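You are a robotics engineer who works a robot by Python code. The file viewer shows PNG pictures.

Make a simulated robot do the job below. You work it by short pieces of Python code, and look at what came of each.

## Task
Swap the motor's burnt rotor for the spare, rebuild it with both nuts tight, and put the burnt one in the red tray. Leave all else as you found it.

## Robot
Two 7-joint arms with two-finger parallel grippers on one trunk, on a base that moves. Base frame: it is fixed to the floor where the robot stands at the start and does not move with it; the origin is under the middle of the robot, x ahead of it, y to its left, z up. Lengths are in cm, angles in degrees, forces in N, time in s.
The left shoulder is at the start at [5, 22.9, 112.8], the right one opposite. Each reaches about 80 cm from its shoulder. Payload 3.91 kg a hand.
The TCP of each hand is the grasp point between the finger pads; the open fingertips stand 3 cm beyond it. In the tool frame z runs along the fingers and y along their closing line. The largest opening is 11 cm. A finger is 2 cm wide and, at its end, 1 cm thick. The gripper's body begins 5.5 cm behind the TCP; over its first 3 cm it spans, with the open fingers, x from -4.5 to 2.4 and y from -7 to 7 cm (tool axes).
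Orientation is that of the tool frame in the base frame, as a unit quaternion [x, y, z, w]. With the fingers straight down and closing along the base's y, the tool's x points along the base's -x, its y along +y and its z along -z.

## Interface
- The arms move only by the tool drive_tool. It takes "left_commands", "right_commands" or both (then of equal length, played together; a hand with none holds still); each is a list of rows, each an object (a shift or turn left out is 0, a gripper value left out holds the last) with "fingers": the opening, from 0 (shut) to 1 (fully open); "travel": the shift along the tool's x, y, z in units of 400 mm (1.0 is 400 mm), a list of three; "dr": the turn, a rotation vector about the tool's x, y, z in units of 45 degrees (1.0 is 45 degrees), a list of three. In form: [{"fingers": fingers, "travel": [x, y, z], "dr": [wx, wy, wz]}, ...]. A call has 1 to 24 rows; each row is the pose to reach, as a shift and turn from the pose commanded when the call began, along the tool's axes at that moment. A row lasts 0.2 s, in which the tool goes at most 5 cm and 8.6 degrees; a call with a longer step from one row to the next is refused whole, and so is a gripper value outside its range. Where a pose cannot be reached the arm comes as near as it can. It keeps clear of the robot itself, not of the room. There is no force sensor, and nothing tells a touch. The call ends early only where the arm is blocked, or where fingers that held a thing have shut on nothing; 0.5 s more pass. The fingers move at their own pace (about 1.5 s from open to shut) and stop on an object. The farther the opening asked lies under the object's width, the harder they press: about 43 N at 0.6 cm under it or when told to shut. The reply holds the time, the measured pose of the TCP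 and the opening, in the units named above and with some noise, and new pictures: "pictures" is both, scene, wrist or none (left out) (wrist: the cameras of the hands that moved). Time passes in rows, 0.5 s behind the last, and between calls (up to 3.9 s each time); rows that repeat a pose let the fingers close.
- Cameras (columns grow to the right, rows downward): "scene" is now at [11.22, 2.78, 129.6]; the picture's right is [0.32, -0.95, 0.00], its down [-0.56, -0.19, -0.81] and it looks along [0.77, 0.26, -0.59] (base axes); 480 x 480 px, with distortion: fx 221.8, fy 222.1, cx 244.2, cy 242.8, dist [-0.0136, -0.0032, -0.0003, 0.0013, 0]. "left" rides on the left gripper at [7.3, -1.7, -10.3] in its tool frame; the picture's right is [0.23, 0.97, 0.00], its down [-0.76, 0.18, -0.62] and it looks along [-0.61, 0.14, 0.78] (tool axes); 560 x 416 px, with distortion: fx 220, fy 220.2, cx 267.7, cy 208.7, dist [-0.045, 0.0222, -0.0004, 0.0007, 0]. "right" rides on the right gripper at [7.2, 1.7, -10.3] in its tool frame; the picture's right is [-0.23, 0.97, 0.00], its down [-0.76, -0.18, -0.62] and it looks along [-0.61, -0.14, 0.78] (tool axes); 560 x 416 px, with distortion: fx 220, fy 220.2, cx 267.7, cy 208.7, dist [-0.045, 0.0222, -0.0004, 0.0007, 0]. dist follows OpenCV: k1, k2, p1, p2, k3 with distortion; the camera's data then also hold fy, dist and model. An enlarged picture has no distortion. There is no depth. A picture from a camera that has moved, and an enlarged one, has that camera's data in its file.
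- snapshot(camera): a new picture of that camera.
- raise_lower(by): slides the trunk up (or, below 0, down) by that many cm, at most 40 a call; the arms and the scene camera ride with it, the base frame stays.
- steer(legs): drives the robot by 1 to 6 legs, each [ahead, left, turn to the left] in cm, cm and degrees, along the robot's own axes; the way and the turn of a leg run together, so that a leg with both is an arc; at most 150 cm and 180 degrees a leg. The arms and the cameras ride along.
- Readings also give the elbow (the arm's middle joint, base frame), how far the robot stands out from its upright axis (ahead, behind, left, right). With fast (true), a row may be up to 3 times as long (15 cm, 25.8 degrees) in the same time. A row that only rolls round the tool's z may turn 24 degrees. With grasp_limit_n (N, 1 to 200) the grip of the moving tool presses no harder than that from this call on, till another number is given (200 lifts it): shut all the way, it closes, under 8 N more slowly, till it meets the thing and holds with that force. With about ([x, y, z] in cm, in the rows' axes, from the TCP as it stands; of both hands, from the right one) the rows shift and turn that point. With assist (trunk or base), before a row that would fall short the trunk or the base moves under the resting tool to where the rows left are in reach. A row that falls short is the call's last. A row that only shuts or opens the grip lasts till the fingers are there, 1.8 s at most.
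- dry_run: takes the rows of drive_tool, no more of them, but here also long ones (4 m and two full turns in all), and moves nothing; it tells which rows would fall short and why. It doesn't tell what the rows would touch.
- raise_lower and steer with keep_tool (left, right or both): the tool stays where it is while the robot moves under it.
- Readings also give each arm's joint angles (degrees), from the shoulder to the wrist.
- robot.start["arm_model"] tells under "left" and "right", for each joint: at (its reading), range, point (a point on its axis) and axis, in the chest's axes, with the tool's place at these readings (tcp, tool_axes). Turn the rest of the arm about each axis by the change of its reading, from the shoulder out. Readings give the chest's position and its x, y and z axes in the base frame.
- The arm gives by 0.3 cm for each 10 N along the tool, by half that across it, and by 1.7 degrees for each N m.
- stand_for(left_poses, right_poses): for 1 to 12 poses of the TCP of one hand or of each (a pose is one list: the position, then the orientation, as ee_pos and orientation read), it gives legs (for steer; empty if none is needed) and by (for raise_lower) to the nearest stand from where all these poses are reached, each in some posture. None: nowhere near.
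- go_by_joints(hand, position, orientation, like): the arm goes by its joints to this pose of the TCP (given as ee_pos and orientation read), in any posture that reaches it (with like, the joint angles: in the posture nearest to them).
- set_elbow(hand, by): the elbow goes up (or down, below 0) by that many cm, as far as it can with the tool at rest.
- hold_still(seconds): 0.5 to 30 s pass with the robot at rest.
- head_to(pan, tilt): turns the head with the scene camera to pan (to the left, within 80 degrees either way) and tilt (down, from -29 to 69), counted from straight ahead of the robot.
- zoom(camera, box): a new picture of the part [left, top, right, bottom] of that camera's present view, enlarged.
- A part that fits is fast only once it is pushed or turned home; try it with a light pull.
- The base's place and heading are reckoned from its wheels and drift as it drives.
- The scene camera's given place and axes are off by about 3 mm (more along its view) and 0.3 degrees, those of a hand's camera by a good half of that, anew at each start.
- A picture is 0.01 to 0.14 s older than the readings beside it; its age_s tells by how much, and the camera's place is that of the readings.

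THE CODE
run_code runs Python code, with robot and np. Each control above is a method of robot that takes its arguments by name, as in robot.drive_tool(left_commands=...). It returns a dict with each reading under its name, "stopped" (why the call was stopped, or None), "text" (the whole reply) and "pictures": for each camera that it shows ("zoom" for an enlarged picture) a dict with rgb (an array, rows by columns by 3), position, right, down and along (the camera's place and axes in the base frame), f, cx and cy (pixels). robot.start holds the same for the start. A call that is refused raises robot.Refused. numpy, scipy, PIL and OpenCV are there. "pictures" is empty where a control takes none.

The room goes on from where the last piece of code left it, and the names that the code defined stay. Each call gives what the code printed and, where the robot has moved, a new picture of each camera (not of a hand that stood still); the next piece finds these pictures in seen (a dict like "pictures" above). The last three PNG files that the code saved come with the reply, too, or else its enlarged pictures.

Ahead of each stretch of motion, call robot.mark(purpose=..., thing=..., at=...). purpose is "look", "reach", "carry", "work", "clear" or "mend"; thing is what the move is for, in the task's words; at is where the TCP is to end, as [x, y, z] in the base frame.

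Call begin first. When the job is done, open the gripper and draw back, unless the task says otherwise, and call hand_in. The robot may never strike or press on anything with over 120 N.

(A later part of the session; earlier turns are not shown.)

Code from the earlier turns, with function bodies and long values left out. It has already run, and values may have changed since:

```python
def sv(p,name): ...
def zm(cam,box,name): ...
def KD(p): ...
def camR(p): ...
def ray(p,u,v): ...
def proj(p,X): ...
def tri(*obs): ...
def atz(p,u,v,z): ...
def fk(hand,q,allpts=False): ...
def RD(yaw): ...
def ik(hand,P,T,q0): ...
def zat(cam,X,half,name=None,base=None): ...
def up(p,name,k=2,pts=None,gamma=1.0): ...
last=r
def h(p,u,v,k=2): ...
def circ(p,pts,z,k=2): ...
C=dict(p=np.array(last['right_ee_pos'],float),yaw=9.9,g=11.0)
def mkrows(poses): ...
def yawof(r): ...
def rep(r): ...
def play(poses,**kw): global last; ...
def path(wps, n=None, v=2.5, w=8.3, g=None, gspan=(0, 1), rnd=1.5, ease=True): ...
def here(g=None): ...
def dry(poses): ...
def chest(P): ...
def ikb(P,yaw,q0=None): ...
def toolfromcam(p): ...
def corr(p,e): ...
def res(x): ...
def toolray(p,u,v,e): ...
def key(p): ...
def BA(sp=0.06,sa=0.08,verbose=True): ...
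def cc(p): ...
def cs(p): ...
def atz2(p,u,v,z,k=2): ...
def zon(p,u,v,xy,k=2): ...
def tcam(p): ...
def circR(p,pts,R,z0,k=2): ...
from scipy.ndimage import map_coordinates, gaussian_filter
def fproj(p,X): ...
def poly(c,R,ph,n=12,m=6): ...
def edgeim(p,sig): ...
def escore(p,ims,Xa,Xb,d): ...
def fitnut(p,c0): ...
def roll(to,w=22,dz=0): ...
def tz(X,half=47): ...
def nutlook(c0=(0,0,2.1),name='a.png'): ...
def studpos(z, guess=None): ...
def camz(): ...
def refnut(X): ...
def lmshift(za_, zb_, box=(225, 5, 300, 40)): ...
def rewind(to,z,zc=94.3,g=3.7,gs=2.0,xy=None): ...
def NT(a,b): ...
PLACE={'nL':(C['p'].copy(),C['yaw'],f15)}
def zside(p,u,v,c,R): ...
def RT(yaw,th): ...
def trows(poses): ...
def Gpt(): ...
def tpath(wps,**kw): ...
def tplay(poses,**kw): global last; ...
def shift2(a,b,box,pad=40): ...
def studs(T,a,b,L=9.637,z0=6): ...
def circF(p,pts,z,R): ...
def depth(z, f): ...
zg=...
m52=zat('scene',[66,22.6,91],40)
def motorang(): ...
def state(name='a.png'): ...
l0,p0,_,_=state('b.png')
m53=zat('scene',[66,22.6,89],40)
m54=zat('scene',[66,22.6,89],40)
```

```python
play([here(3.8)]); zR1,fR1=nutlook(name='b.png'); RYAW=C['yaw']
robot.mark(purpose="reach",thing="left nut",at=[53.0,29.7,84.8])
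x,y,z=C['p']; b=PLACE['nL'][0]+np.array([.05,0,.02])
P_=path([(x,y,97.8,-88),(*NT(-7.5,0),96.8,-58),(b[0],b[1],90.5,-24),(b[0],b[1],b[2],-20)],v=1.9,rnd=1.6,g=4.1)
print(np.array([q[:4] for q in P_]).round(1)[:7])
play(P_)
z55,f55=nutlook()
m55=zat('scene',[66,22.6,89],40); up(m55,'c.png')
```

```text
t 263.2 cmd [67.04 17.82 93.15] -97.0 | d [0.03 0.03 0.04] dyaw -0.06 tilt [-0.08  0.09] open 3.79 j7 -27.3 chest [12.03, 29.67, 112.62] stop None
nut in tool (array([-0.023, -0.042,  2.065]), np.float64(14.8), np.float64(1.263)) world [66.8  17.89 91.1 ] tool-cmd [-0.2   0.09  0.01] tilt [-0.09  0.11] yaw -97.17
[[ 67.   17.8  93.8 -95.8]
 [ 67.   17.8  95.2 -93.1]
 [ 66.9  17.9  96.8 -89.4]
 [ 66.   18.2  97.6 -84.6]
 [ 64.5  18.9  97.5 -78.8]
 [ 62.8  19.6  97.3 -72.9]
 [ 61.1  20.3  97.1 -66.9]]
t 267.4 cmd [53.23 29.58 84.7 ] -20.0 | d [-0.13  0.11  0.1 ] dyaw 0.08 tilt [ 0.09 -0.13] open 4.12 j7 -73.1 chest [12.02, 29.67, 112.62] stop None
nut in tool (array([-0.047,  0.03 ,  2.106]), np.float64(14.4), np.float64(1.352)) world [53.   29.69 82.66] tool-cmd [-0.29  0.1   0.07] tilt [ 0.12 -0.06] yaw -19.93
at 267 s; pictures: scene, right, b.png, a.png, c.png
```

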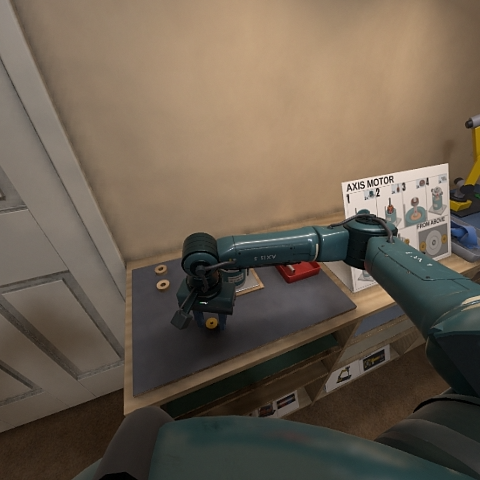

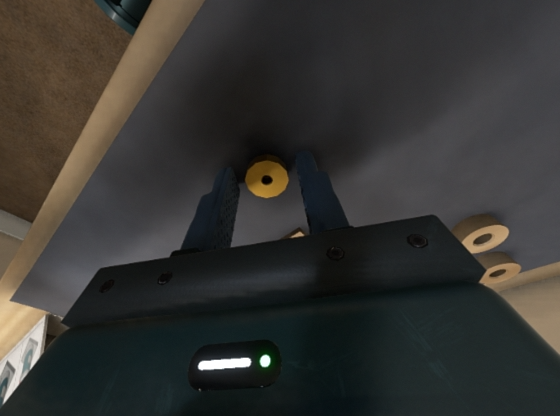

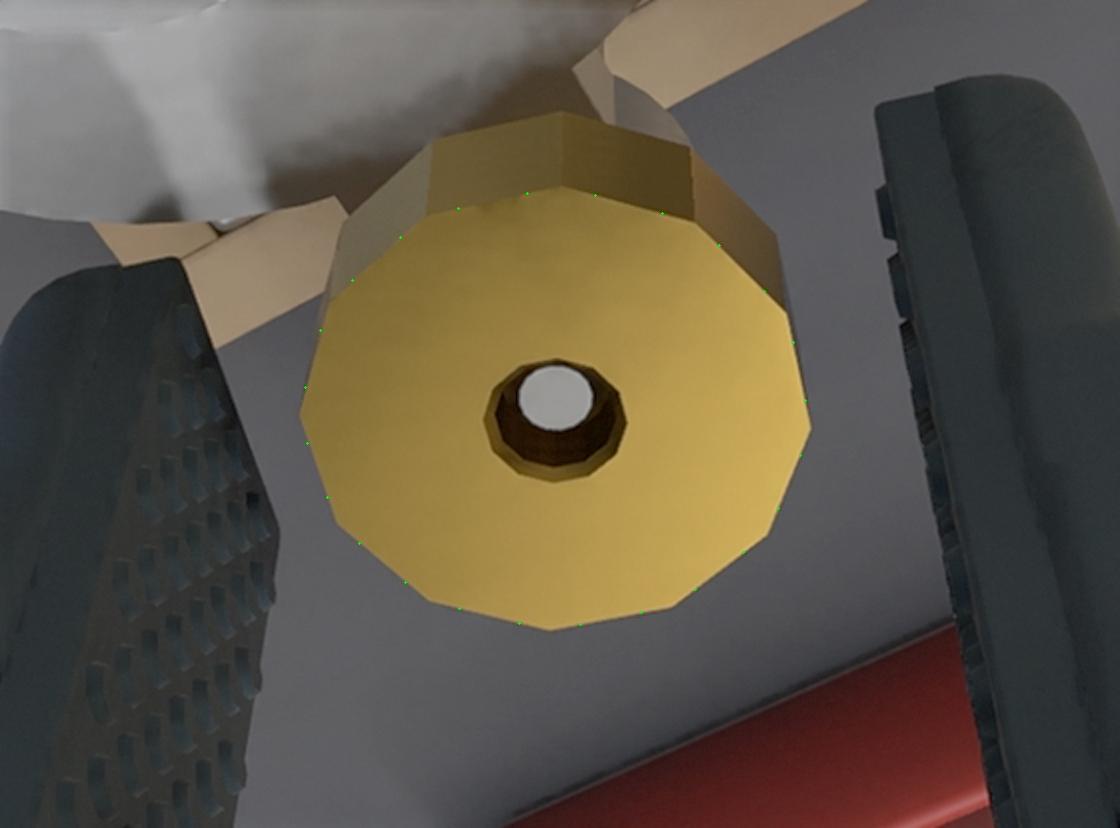

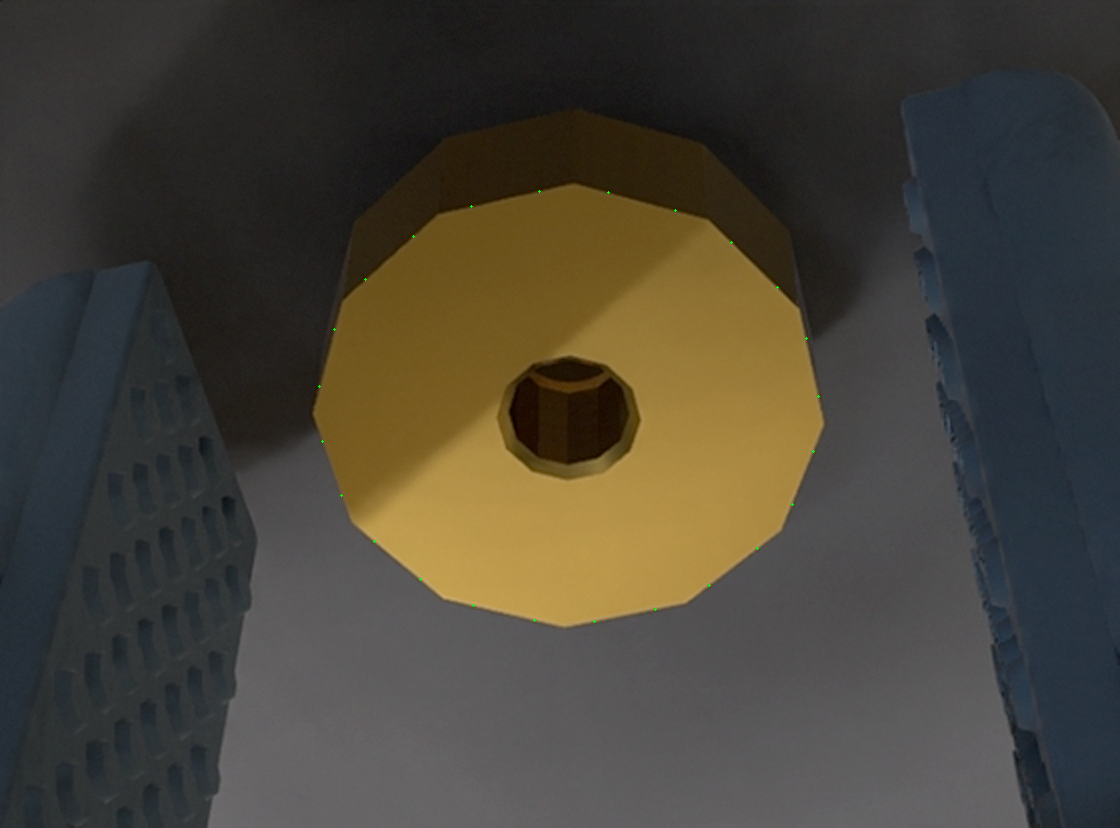

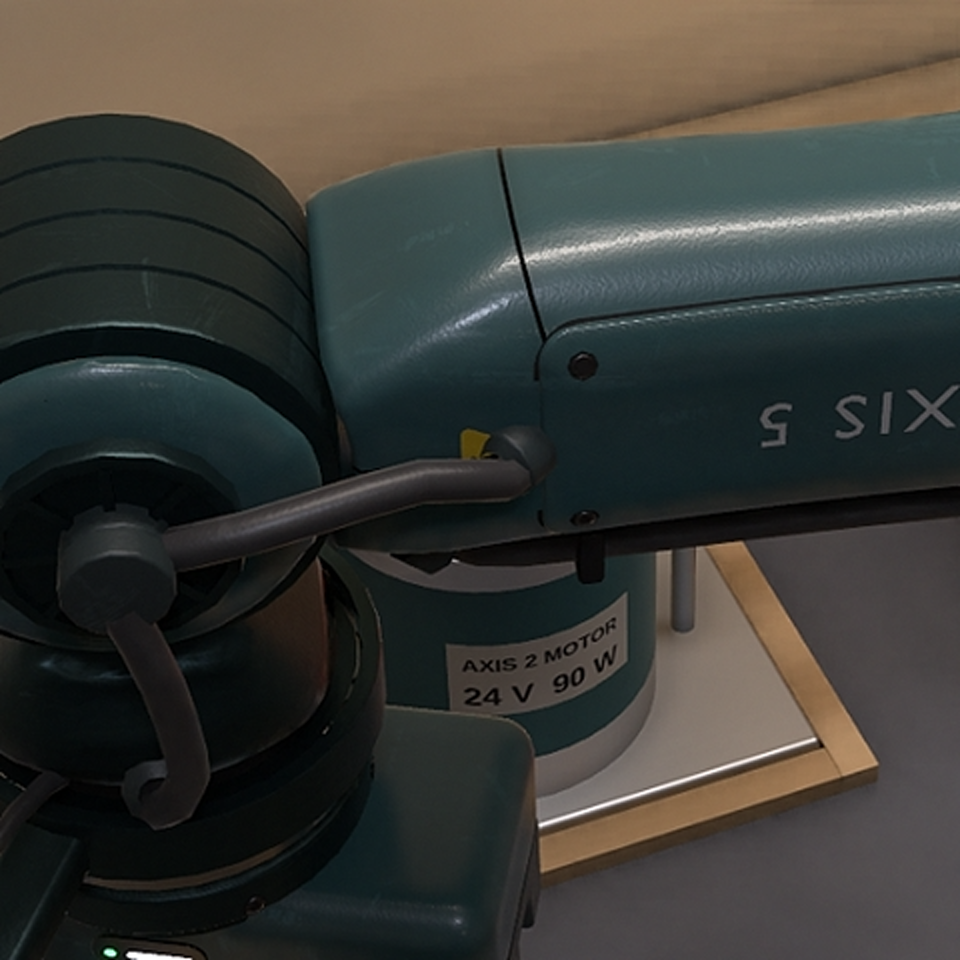

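```python
d=RD(C['yaw'])@np.r_[f55[0][0],f55[0][1]+.02,0]; x,y,z=C['p']+d
play([[x,y,z,-20,3.3],[x,y,z,-20,2.0]])
robot.mark(purpose="carry",thing="left nut",at=[65.2,27.4,93.7])
xy=np.array([65.43,27.32])
P_=path([(x,y,90,-12),(*NT(-6,7),97.3,28),(*xy,98.8,53),(*xy,97.6,53)],v=1.8,rnd=1.3)
print(robot.dry_run(right_commands=mkrows(P_))['text'],np.abs(np.diff([q[3] for q in P_])).max())
play(P_)
z56,f56=nutlook()
z56b=tz([3,-3.3,6.7],85); up(z56b,'b.png')
m56=zat('scene',[66,22.6,89],40); up(m56,'c.png')
```

```text
t 268.5 cmd [53.29 29.61 84.7 ] -20 | d [-0.13 -0.02  0.08] dyaw -0.04 tilt [ 0.07 -0.25] open 2.64 j7 -73.3 chest [12.02, 29.67, 112.62] stop None
every row is in reach 7.359529611277646
t 271.9 cmd [65.43 27.32 97.6 ] 53.0 | d [-0.02  0.02 -0.11] dyaw -0.02 tilt [-0.   -0.26] open 2.63 j7 -167.7 chest [12.03, 29.66, 112.62] stop None
nut in tool (array([ 0.024, -0.024,  2.113]), np.float64(14.2), np.float64(0.914)) world [65.23 27.44 95.47] tool-cmd [-0.2   0.15 -0.01] tilt [ 0.04 -0.08] yaw 53.04
at 272 s; pictures: scene, right, a.png, b.png, c.png
```

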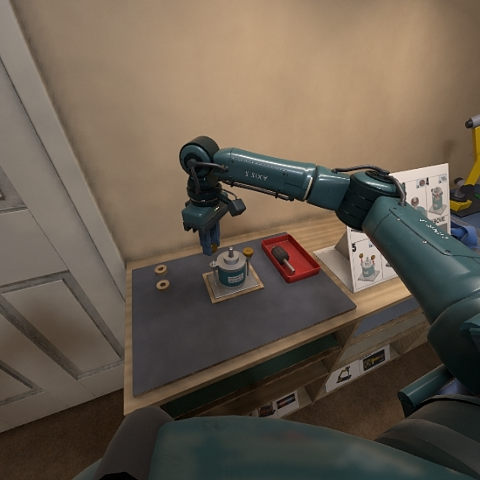

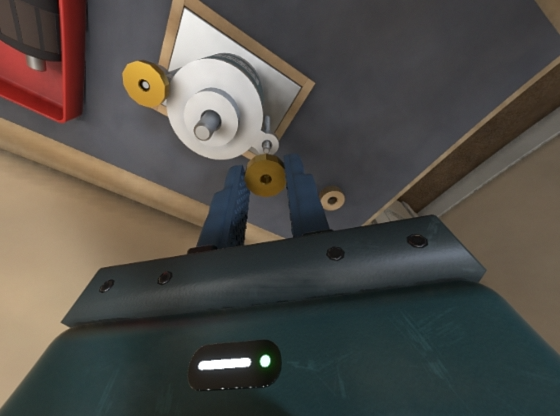

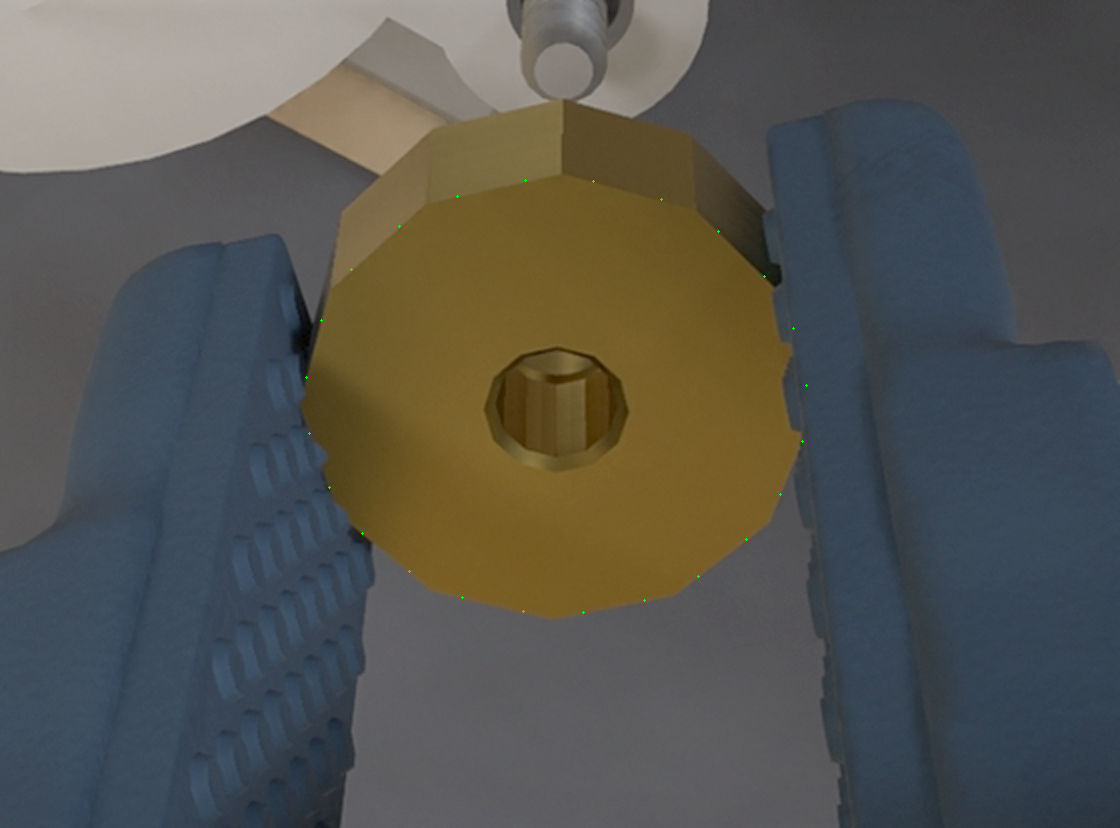

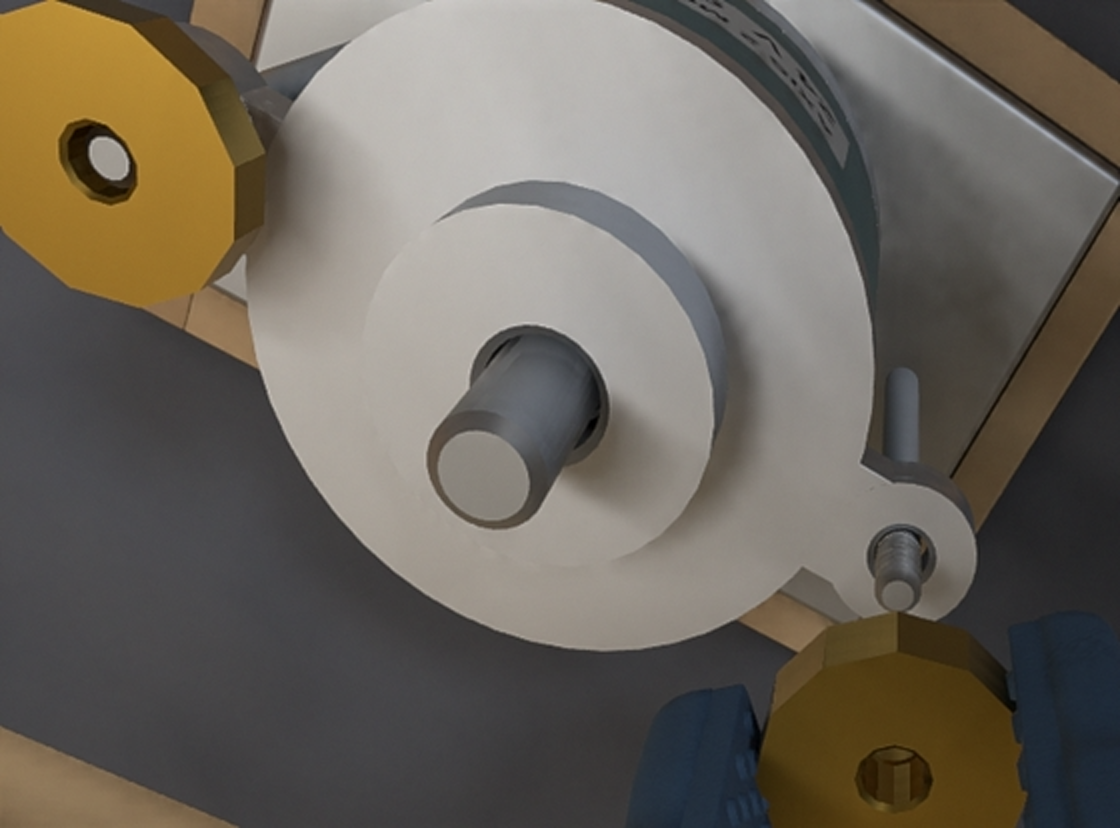

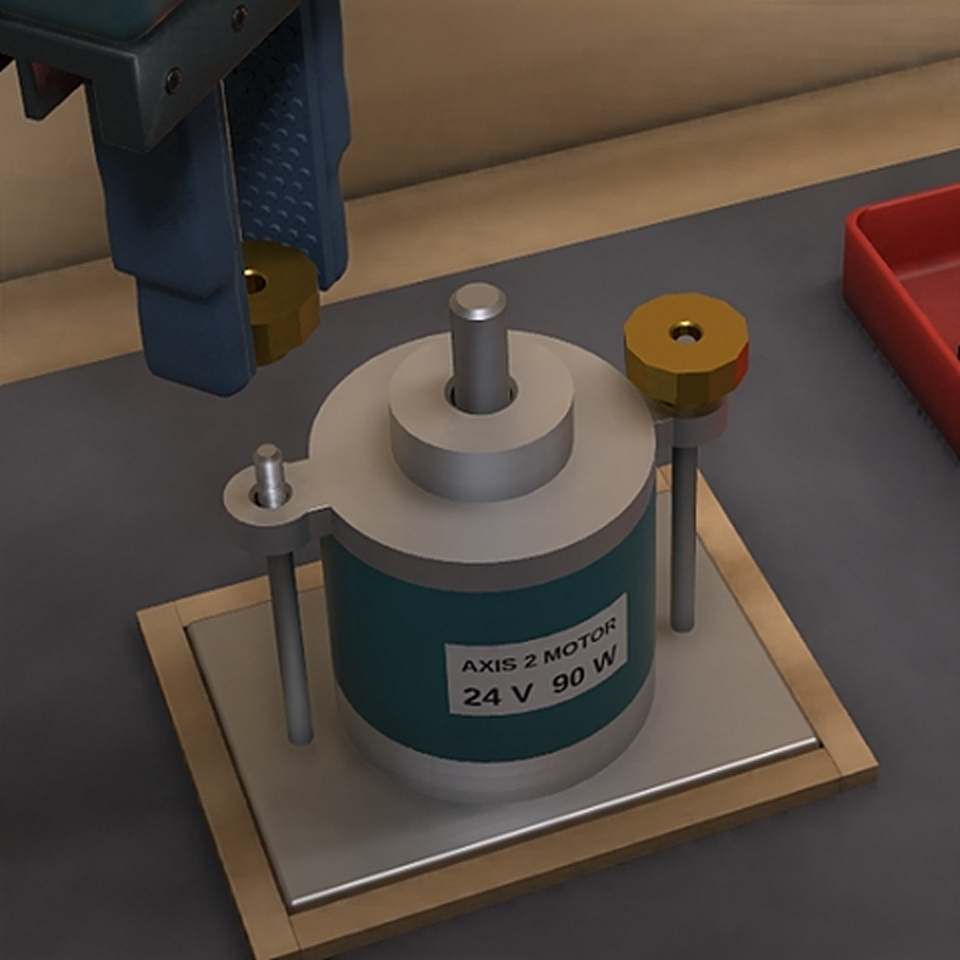

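```python
st=studs(tcam(z56b),(898,595),(109,158),z0=6.7); print(st, atz2(tcam(z56),563,69,6.65))
s_=(st[0]+atz2(tcam(z56),563,69,6.65))/2
d=RD(C['yaw'])@np.r_[s_[:2]-f56[0][:2],0]; print(d); assert np.linalg.norm(d)<.25
xy=C['p'][:2]+d[:2]*.8
play([[*xy,z,53,None] for z in (97.2,96.4,95.6,95.0,94.7,94.45,94.15,93.85,93.6,93.45)])
z57,f57=nutlook(name='b.png'); d0=depth(z57,f57); print(d0)
if last['right_ee_pos'][2]-C['p'][2]<0.45:
    robot.mark(purpose="work",thing="left nut",at=[65.2,27.4,93.25])
    play(roll(-277,w=19,dz=-0.1))
    z58,f58=nutlook(); print(depth(z58,f58))
m58=zat('scene',[66,22.6,89],40); up(m58,'c.png')
```

```text
(array([-0.025, -0.016,  6.709]), array([ 6.611, -7.004,  6.709]), array([ 3.293, -3.51 ,  6.709])) [ 0.0108586  -0.01494549  6.65      ]
[0.01188865 0.02994599 0.        ]
t 274.1 cmd [65.44 27.34 93.45] 53 | d [-0.16  0.04  0.18] dyaw -0.18 tilt [ 0.05 -0.1 ] open 2.63 j7 -167.7 chest [12.03, 29.66, 112.62] stop None
nut in tool (array([ 0.018, -0.025,  2.103]), np.float64(14.7), np.float64(0.895)) world [65.23 27.44 91.55] tool-cmd [-0.22  0.13  0.21] tilt [ 0.07 -0.13] yaw 52.88
-15.0
t 278.5 cmd [65.44 27.34 93.35] -277.0 | d [-0.16  0.06  0.21] dyaw -0.22 tilt [ 0.15 -0.17] open 2.63 j7 161.1 chest [11.94, 29.42, 112.69] stop None
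nut in tool (array([ 0.019, -0.027,  2.104]), np.float64(14.1), np.float64(0.874)) world [65.27 27.36 91.52] tool-cmd [-0.2   0.04  0.27] tilt [0.16 0.04] yaw 82.6
-10.8
at 278 s; pictures: scene, right, b.png, a.png, c.png
```

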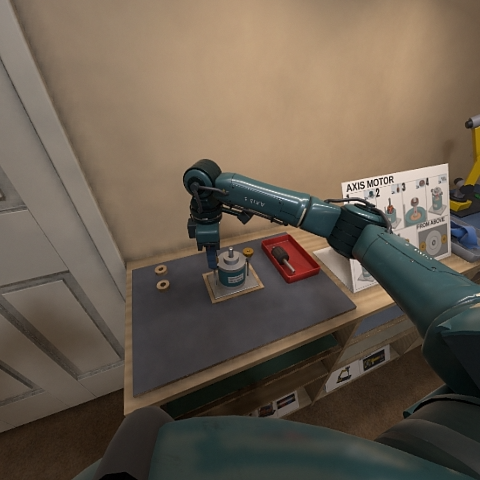

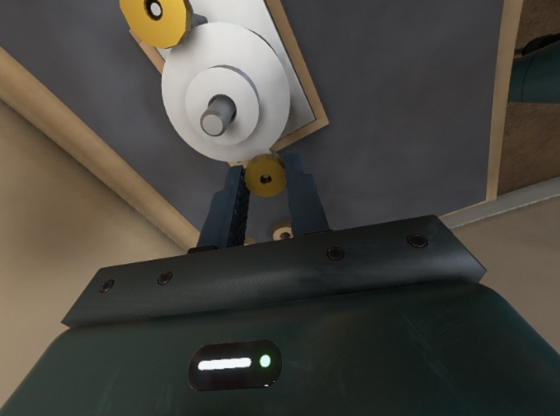

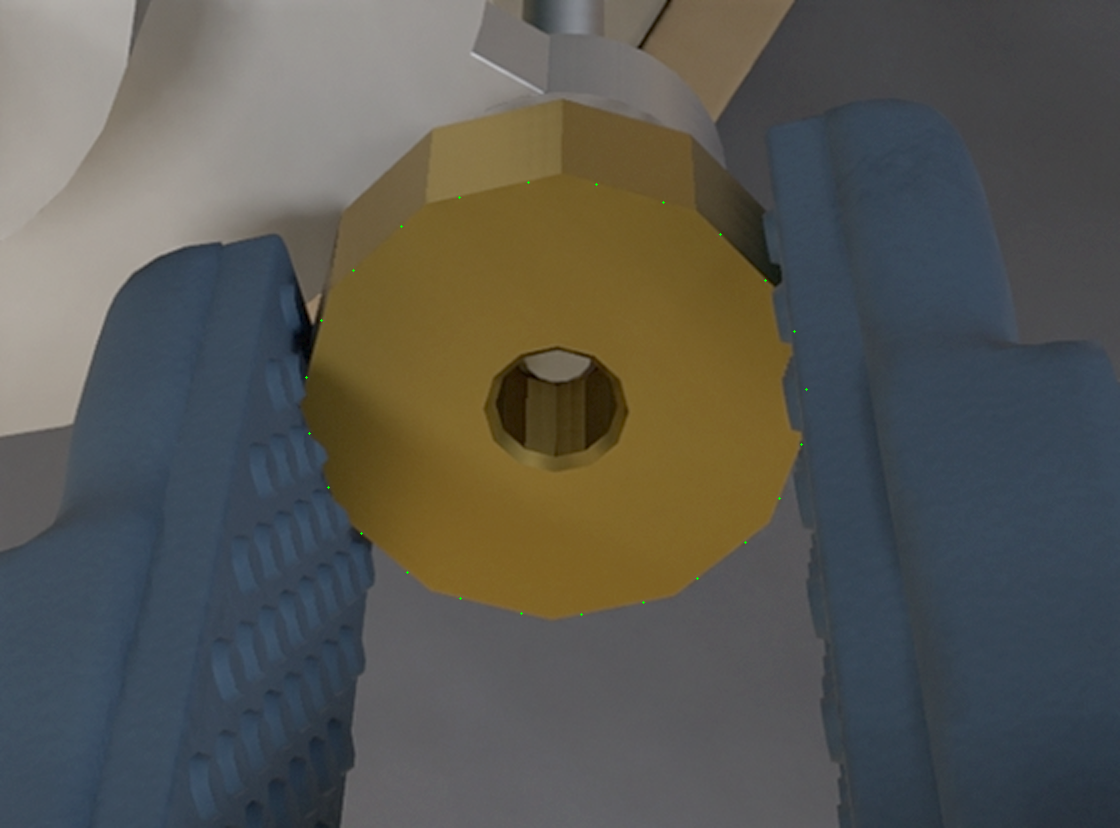

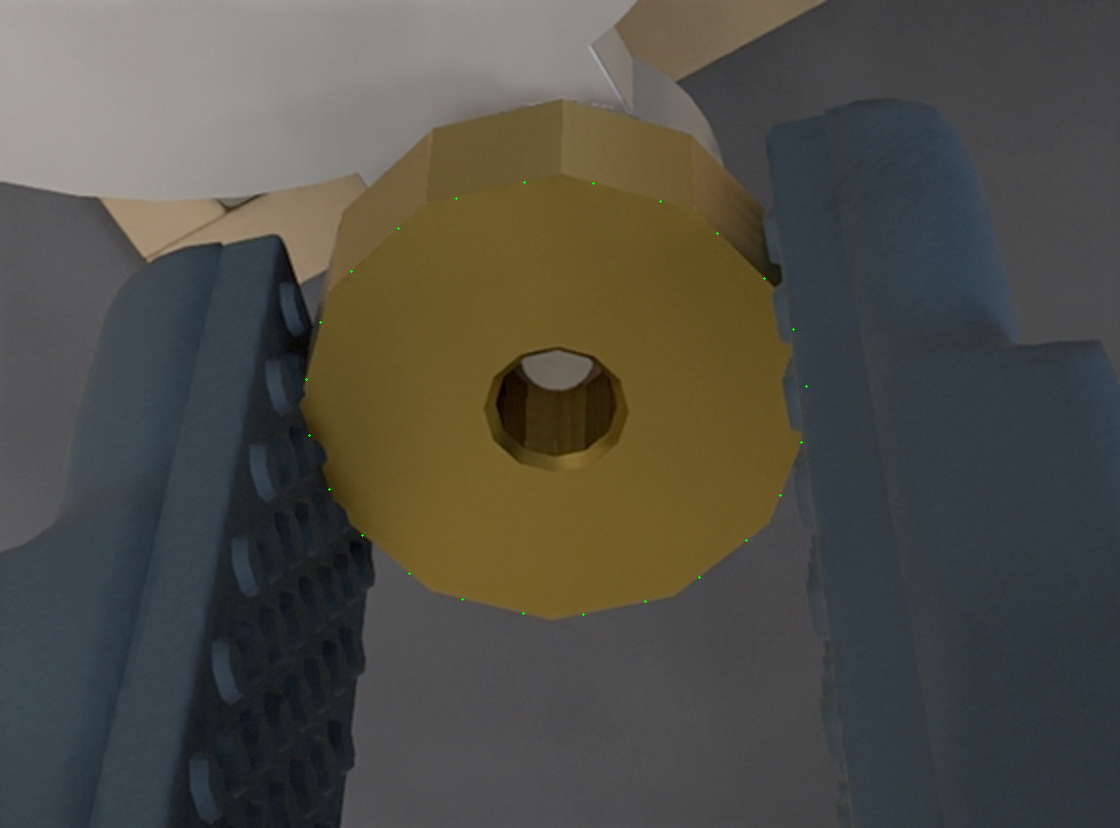

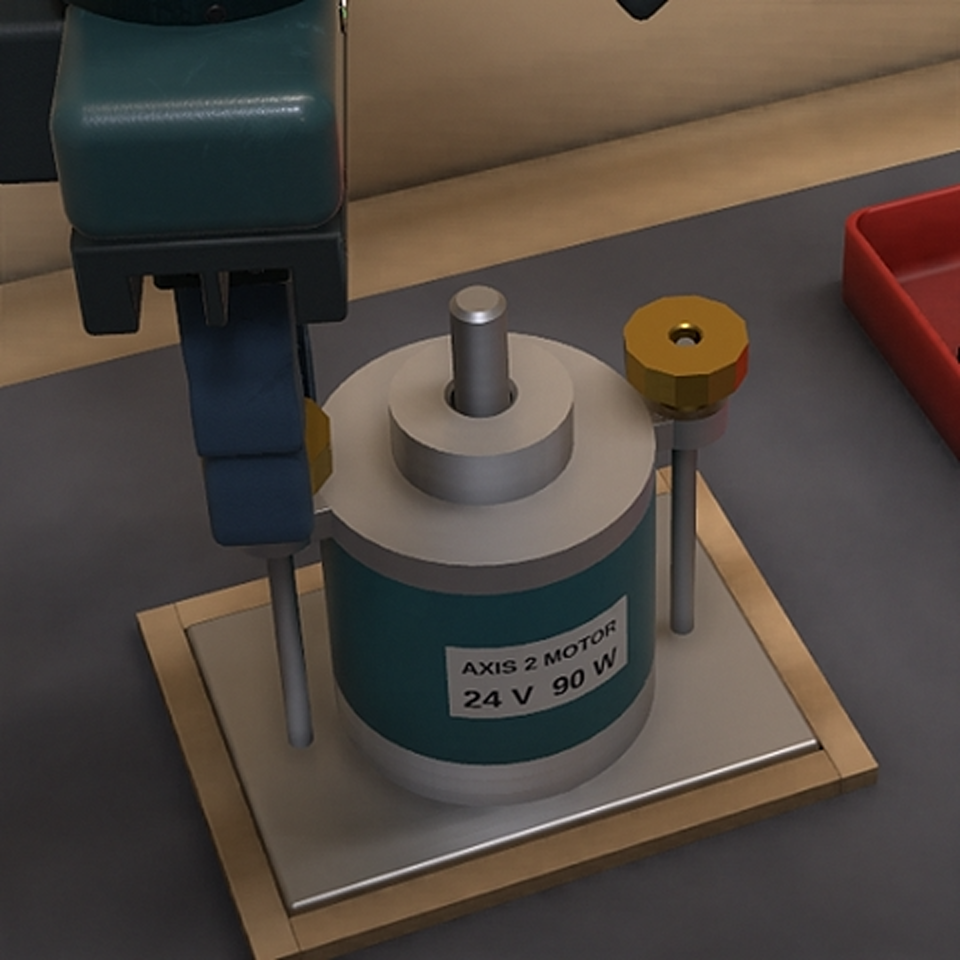

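```python
zg=93.45; xyL=(65.44,27.34)
for i in range(2,5):
    rewind(53,zg,g=3.4,xy=xyL); assert 2.5<last['right_opening']<2.8
    play(roll(-277,w=21,dz=-0.1))
    z59,f59=nutlook(); dd=depth(z59,f59); print(i,'depth',dd)
    zg-=0.1
    assert abs(yawof(last)[0]-C['yaw'])<1.5
y0=53-(f59[1]-14.7)
rewind(y0,93.15,g=3.4,xy=xyL); assert 2.5<last['right_opening']<2.8
l0,p0,_,_=state('b.png')
play(roll(y0-150,w=16,dz=-0.02))
l,p,z60,f60=state()
m60=zat('scene',[66,22.6,89],40); up(m60,'c.png')
```

```text
t 283.4 cmd [65.44 27.34 93.45] 53 | d [-0.04  0.04  0.19] dyaw 0.23 tilt [0.26 0.  ] open 2.66 j7 -167.7 chest [11.95, 29.42, 112.69] stop None
t 287.4 cmd [65.44 27.34 93.35] -277.0 | d [-0.11  0.07  0.08] dyaw -0.38 tilt [0.25 0.07] open 2.6 j7 161.1 chest [11.95, 29.42, 112.69] stop None
nut in tool (array([-0.01, -0.03,  2.06]), np.float64(14.8), np.float64(0.88)) world [65.29 27.48 91.31] tool-cmd [-0.19  0.13  0.02] tilt [0.13 0.05] yaw 82.78
2 depth -6.8
t 292.3 cmd [65.44 27.34 93.35] 53 | d [-0.09  0.07  0.12] dyaw 0.08 tilt [0.15 0.2 ] open 2.61 j7 -167.8 chest [11.95, 29.42, 112.69] stop None
t 296.3 cmd [65.44 27.34 93.25] -277.0 | d [-0.1   0.09  0.13] dyaw -0.22 tilt [ 0.08 -0.09] open 2.61 j7 160.5 chest [11.95, 29.43, 112.66] stop None
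nut in tool (array([ 0.006, -0.025,  2.08 ]), np.float64(15.3), np.float64(0.914)) world [65.2  27.49 91.32] tool-cmd [-0.26  0.16  0.15] tilt [-0.02  0.06] yaw 82.74
3 depth -2.4
t 301.2 cmd [65.44 27.34 93.25] 53 | d [-0.21 -0.05  0.2 ] dyaw 0.23 tilt [0.05 0.15] open 2.66 j7 -167.9 chest [11.94, 29.43, 112.68] stop None
t 305.2 cmd [65.44 27.34 93.15] -277.0 | d [-0.18  0.1   0.1 ] dyaw -0.06 tilt [0. 0.] open 2.63 j7 160.8 chest [11.93, 29.4, 112.68] stop None
nut in tool (array([-0.058, -0.025,  2.038]), np.float64(16.2), np.float64(0.862)) world [65.3  27.32 91.3 ] tool-cmd [-0.18 -0.08  0.19] tilt [0.03 0.06] yaw 83.03
4 depth 1.6
t 310.1 cmd [65.44 27.34 93.15] 51.5 | d [-0.2   0.1   0.14] dyaw 0.04 tilt [0.31 0.15] open 2.62 j7 -166.2 chest [11.94, 29.42, 112.68] stop None
nut in tool (array([-0.072, -0.026,  2.085]), np.float64(14.2), np.float64(0.922)) world [65.3  27.36 91.21] tool-cmd [-0.21 -0.02  0.14] tilt [0.09 0.04] yaw 51.57
   >> yaw 51.5 lag 0.07 phase 14.2 depth 1.7 open 2.62 motor (np.float64(0.19), np.float64(-4.37))
t 312.9 cmd [65.44 27.34 93.13] -98.5 | d [-0.06  0.02  0.02] dyaw 0.8 tilt [ 0.08 -0.09] open 2.62 j7 -17.3 chest [11.95, 29.43, 112.68] stop None
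nut in tool (array([-0.08 , -0.023,  2.064]), np.float64(12.0), np.float64(1.275)) world [65.11 27.4  91.23] tool-cmd [-0.29  0.14  0.16] tilt [ 0.   -0.11] yaw -97.78
   >> yaw -98.5 lag 0.72 phase 12.0 depth 3.6 open 2.62 motor (np.float64(0.16), np.float64(-4.37))
at 313 s; pictures: scene, right, b.png, a.png, c.png
```

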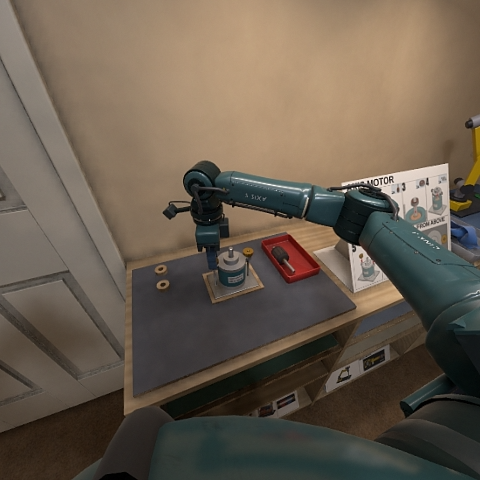

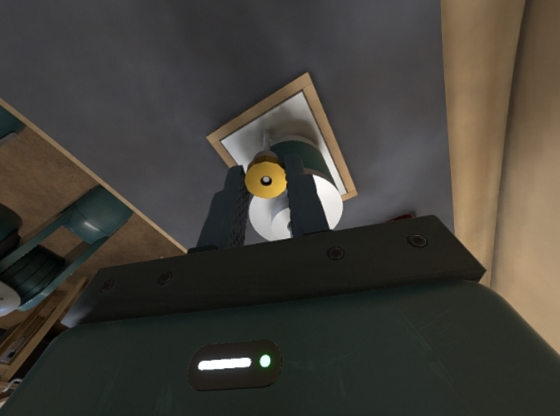

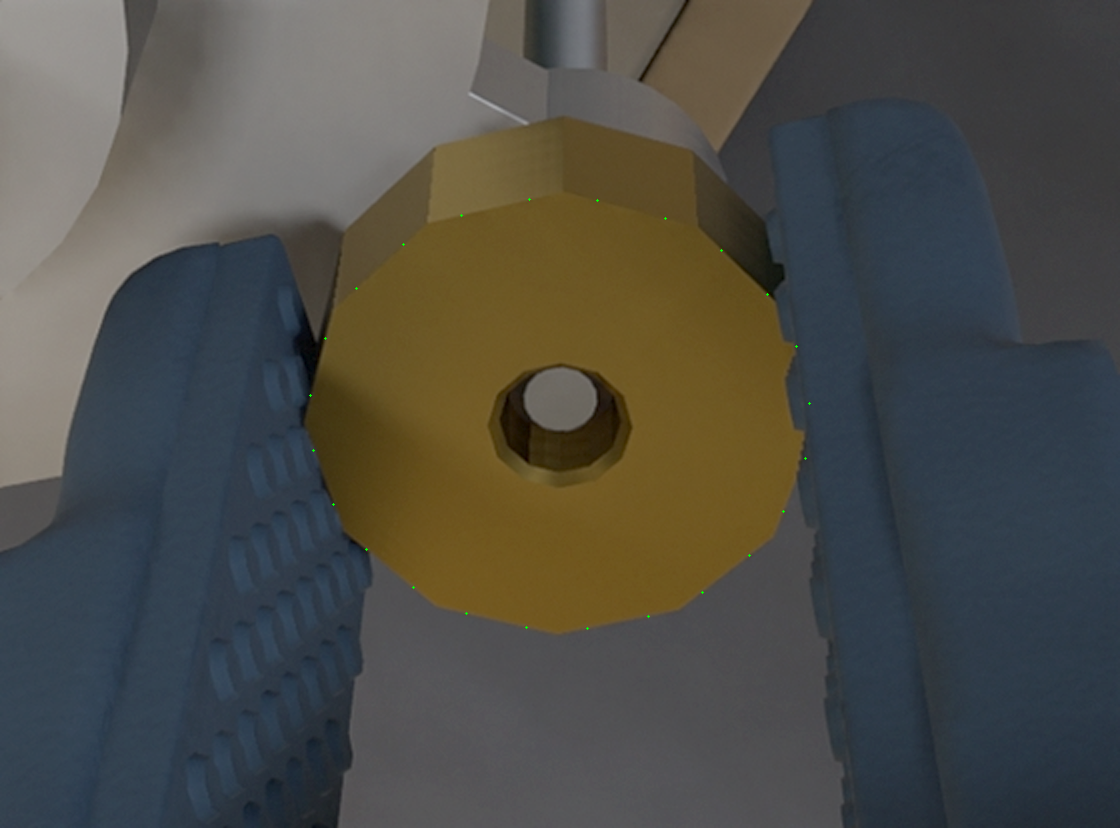

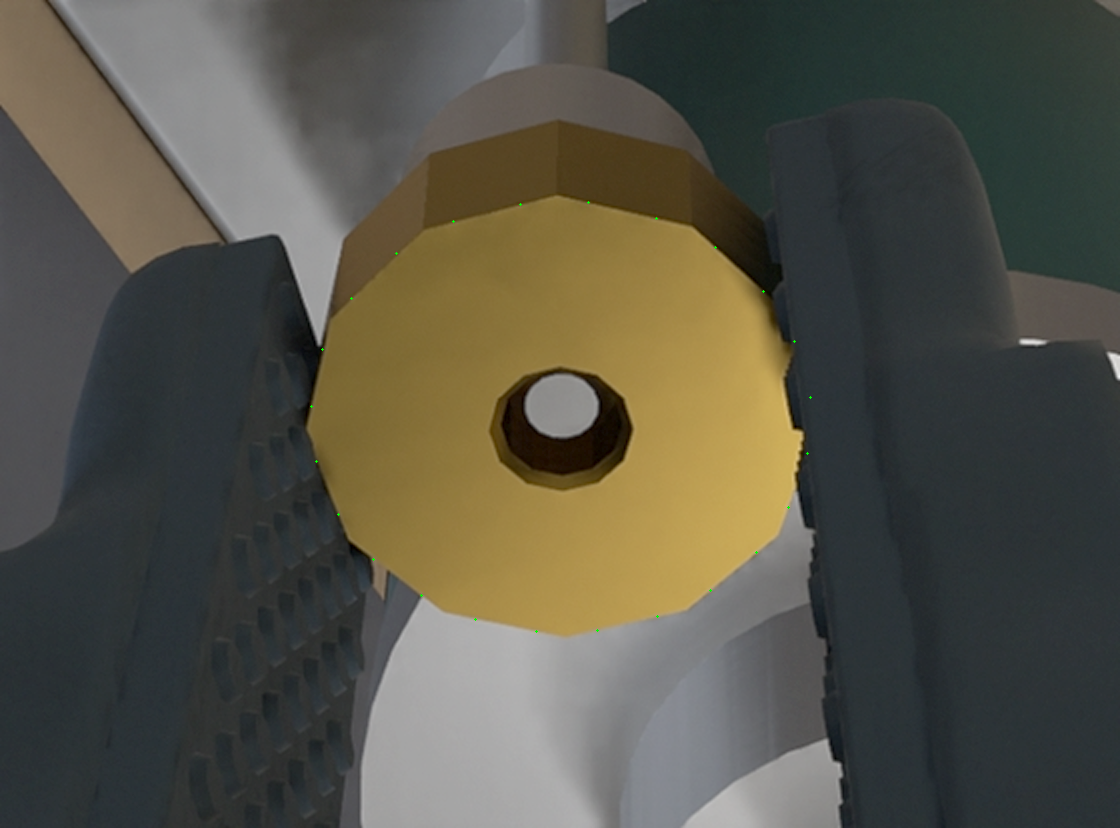

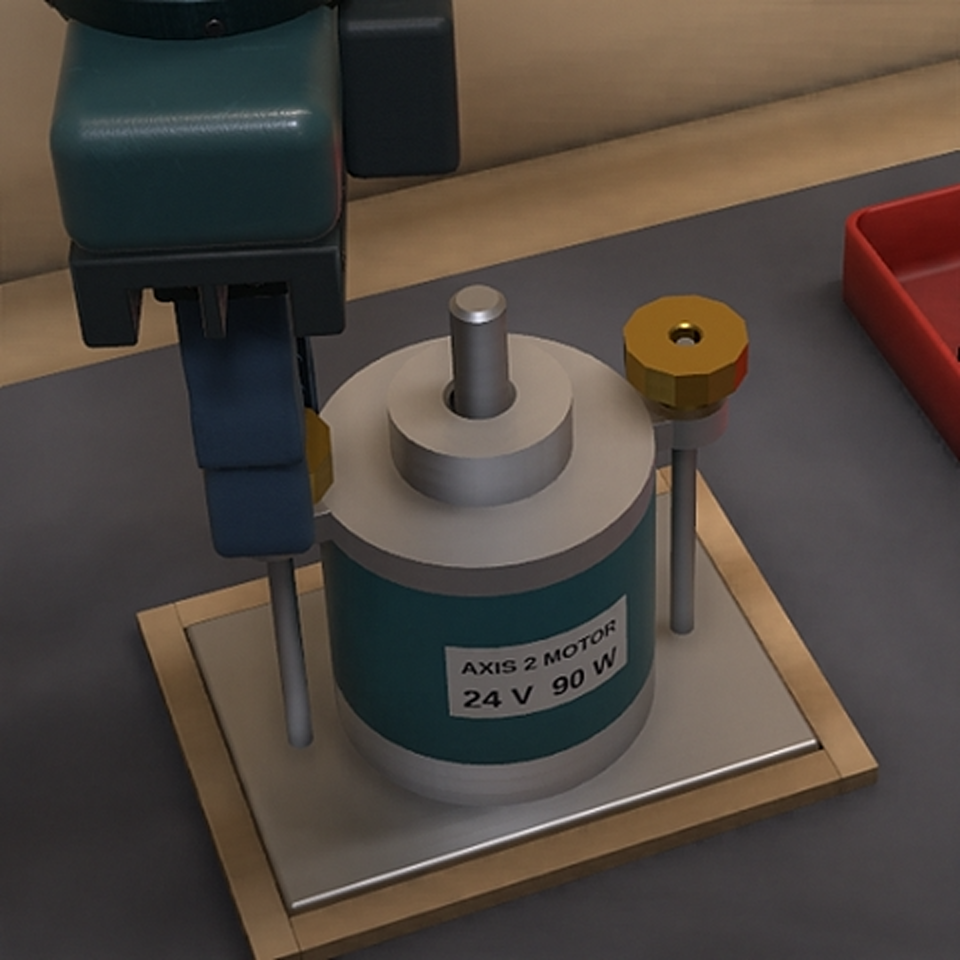

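```python
x,y,z=C['p']; y1=C['yaw']
play([[x,y,z,y1-a,None] for a in (3,6.5,10)])
l,p,z61,f61=state()
m61=zat('scene',[66,22.6,89],40); up(m61,'c.png')
```

```text
t 313.7 cmd [65.44 27.34 93.13] -108.5 | d [-0.05  0.03  0.02] dyaw 0.84 tilt [-0.02 -0.16] open 2.64 j7 -7.5 chest [11.95, 29.43, 112.68] stop None
nut in tool (array([-0.101, -0.025,  2.08 ]), np.float64(7.7), np.float64(1.147)) world [65.21 27.32 91.16] tool-cmd [-0.18  0.08  0.11] tilt [-0.04 -0.13] yaw -107.58
   >> yaw -108.5 lag 0.92 phase 7.7 depth 3.8 open 2.64 motor (np.float64(0.14), np.float64(-4.37))
at 314 s; pictures: scene, right, a.png, c.png
```

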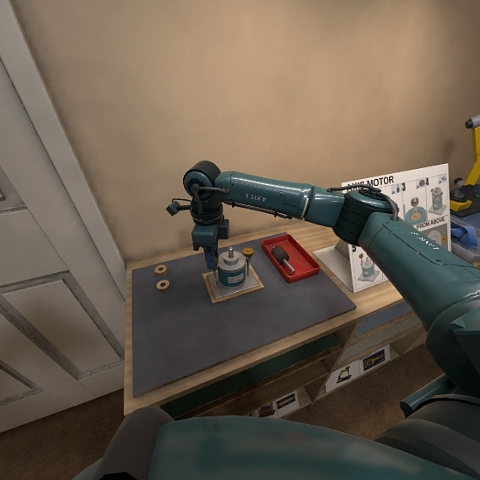

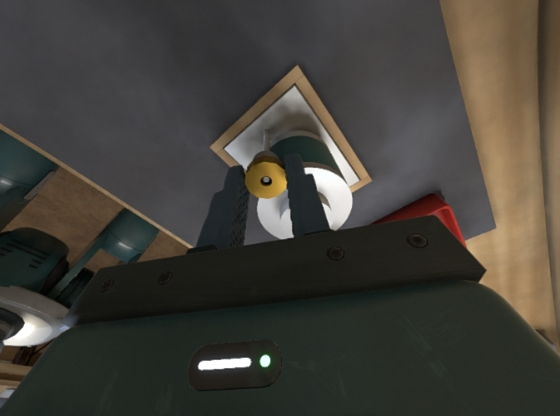

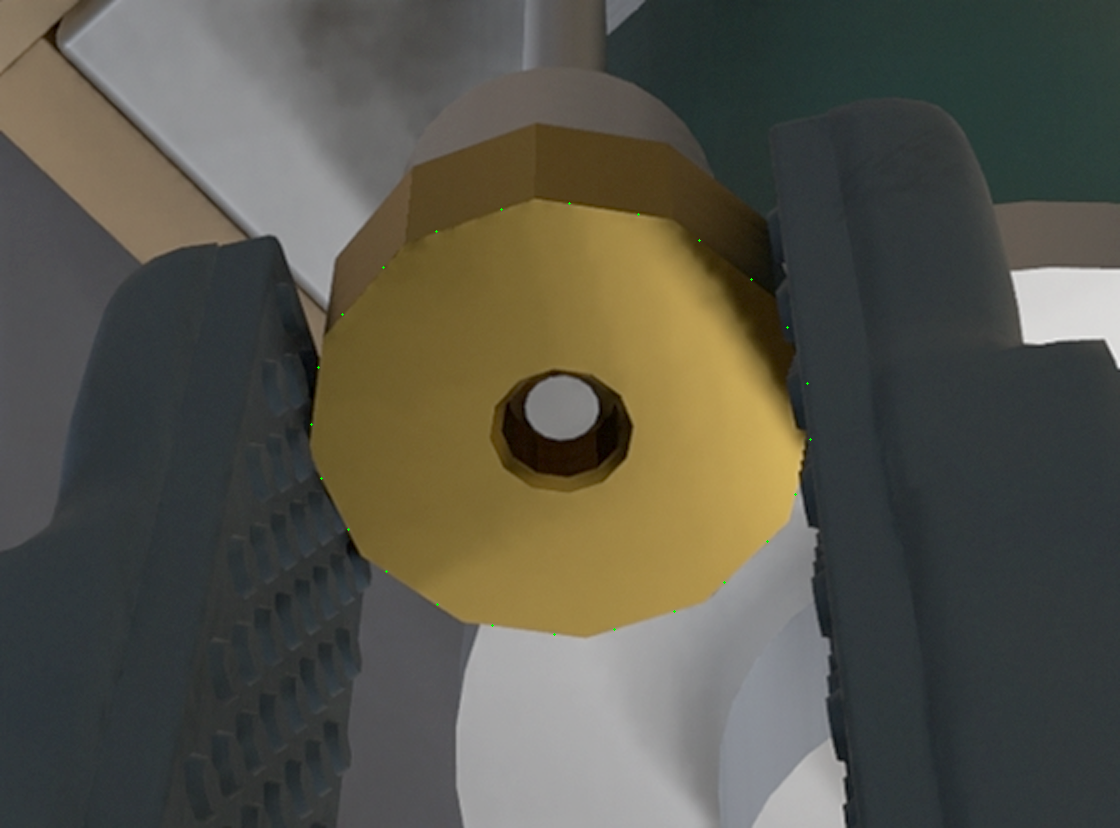

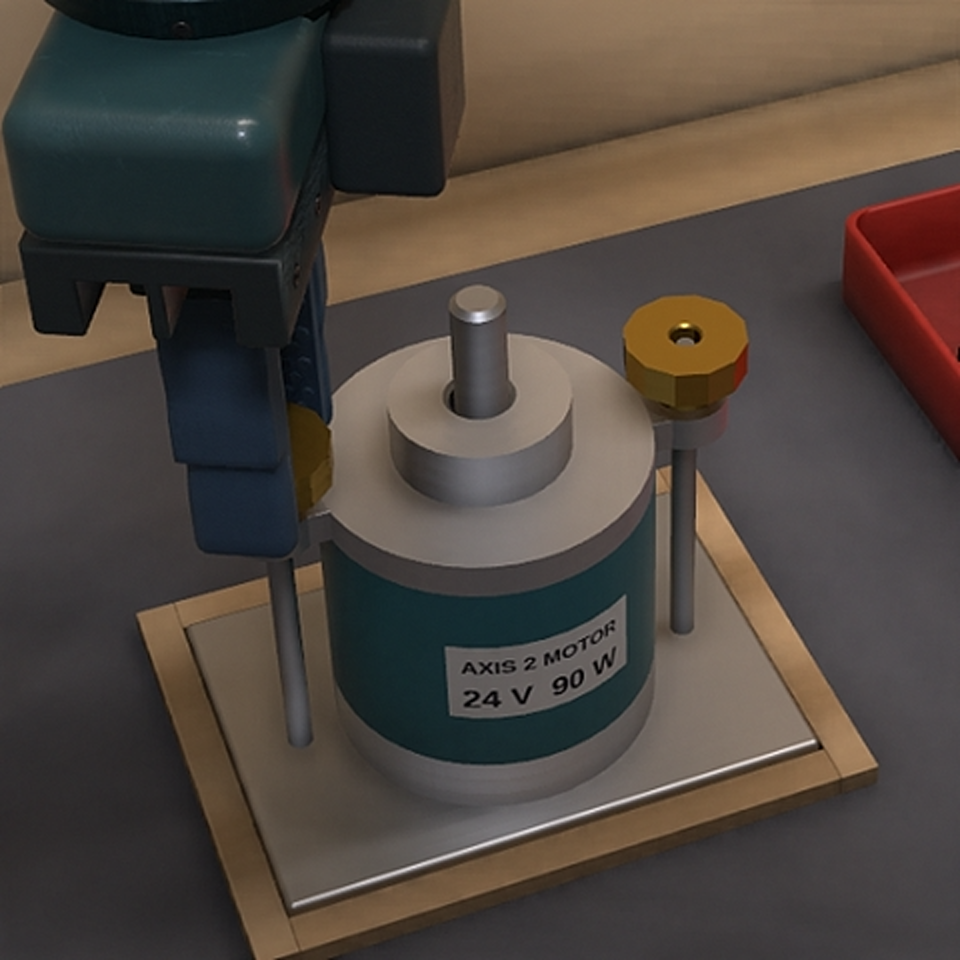

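```python
x,y,z=C['p']; y1=C['yaw']
play([[x,y,z,y1-a,None] for a in (3,6.5,10)])
l,p,z62,f62=state()
m62=zat('scene',[66,22.6,89],40); up(m62,'c.png')
```

```text
t 314.6 cmd [65.44 27.34 93.13] -118.5 | d [-0.05  0.02  0.02] dyaw 0.51 tilt [ 0.16 -0.04] open 2.65 j7 3.0 chest [11.97, 29.42, 112.68] stop None
nut in tool (array([-0.088, -0.022,  2.067]), np.float64(26.9), np.float64(1.095)) world [65.3  27.35 91.02] tool-cmd [-0.08  0.08 -0.04] tilt [ 0.2  -0.17] yaw -118.01
   >> yaw -118.5 lag 0.49 phase 26.9 depth 3.8 open 2.65 motor (np.float64(0.13), np.float64(-4.38))
at 315 s; pictures: scene, right, a.png, c.png
```

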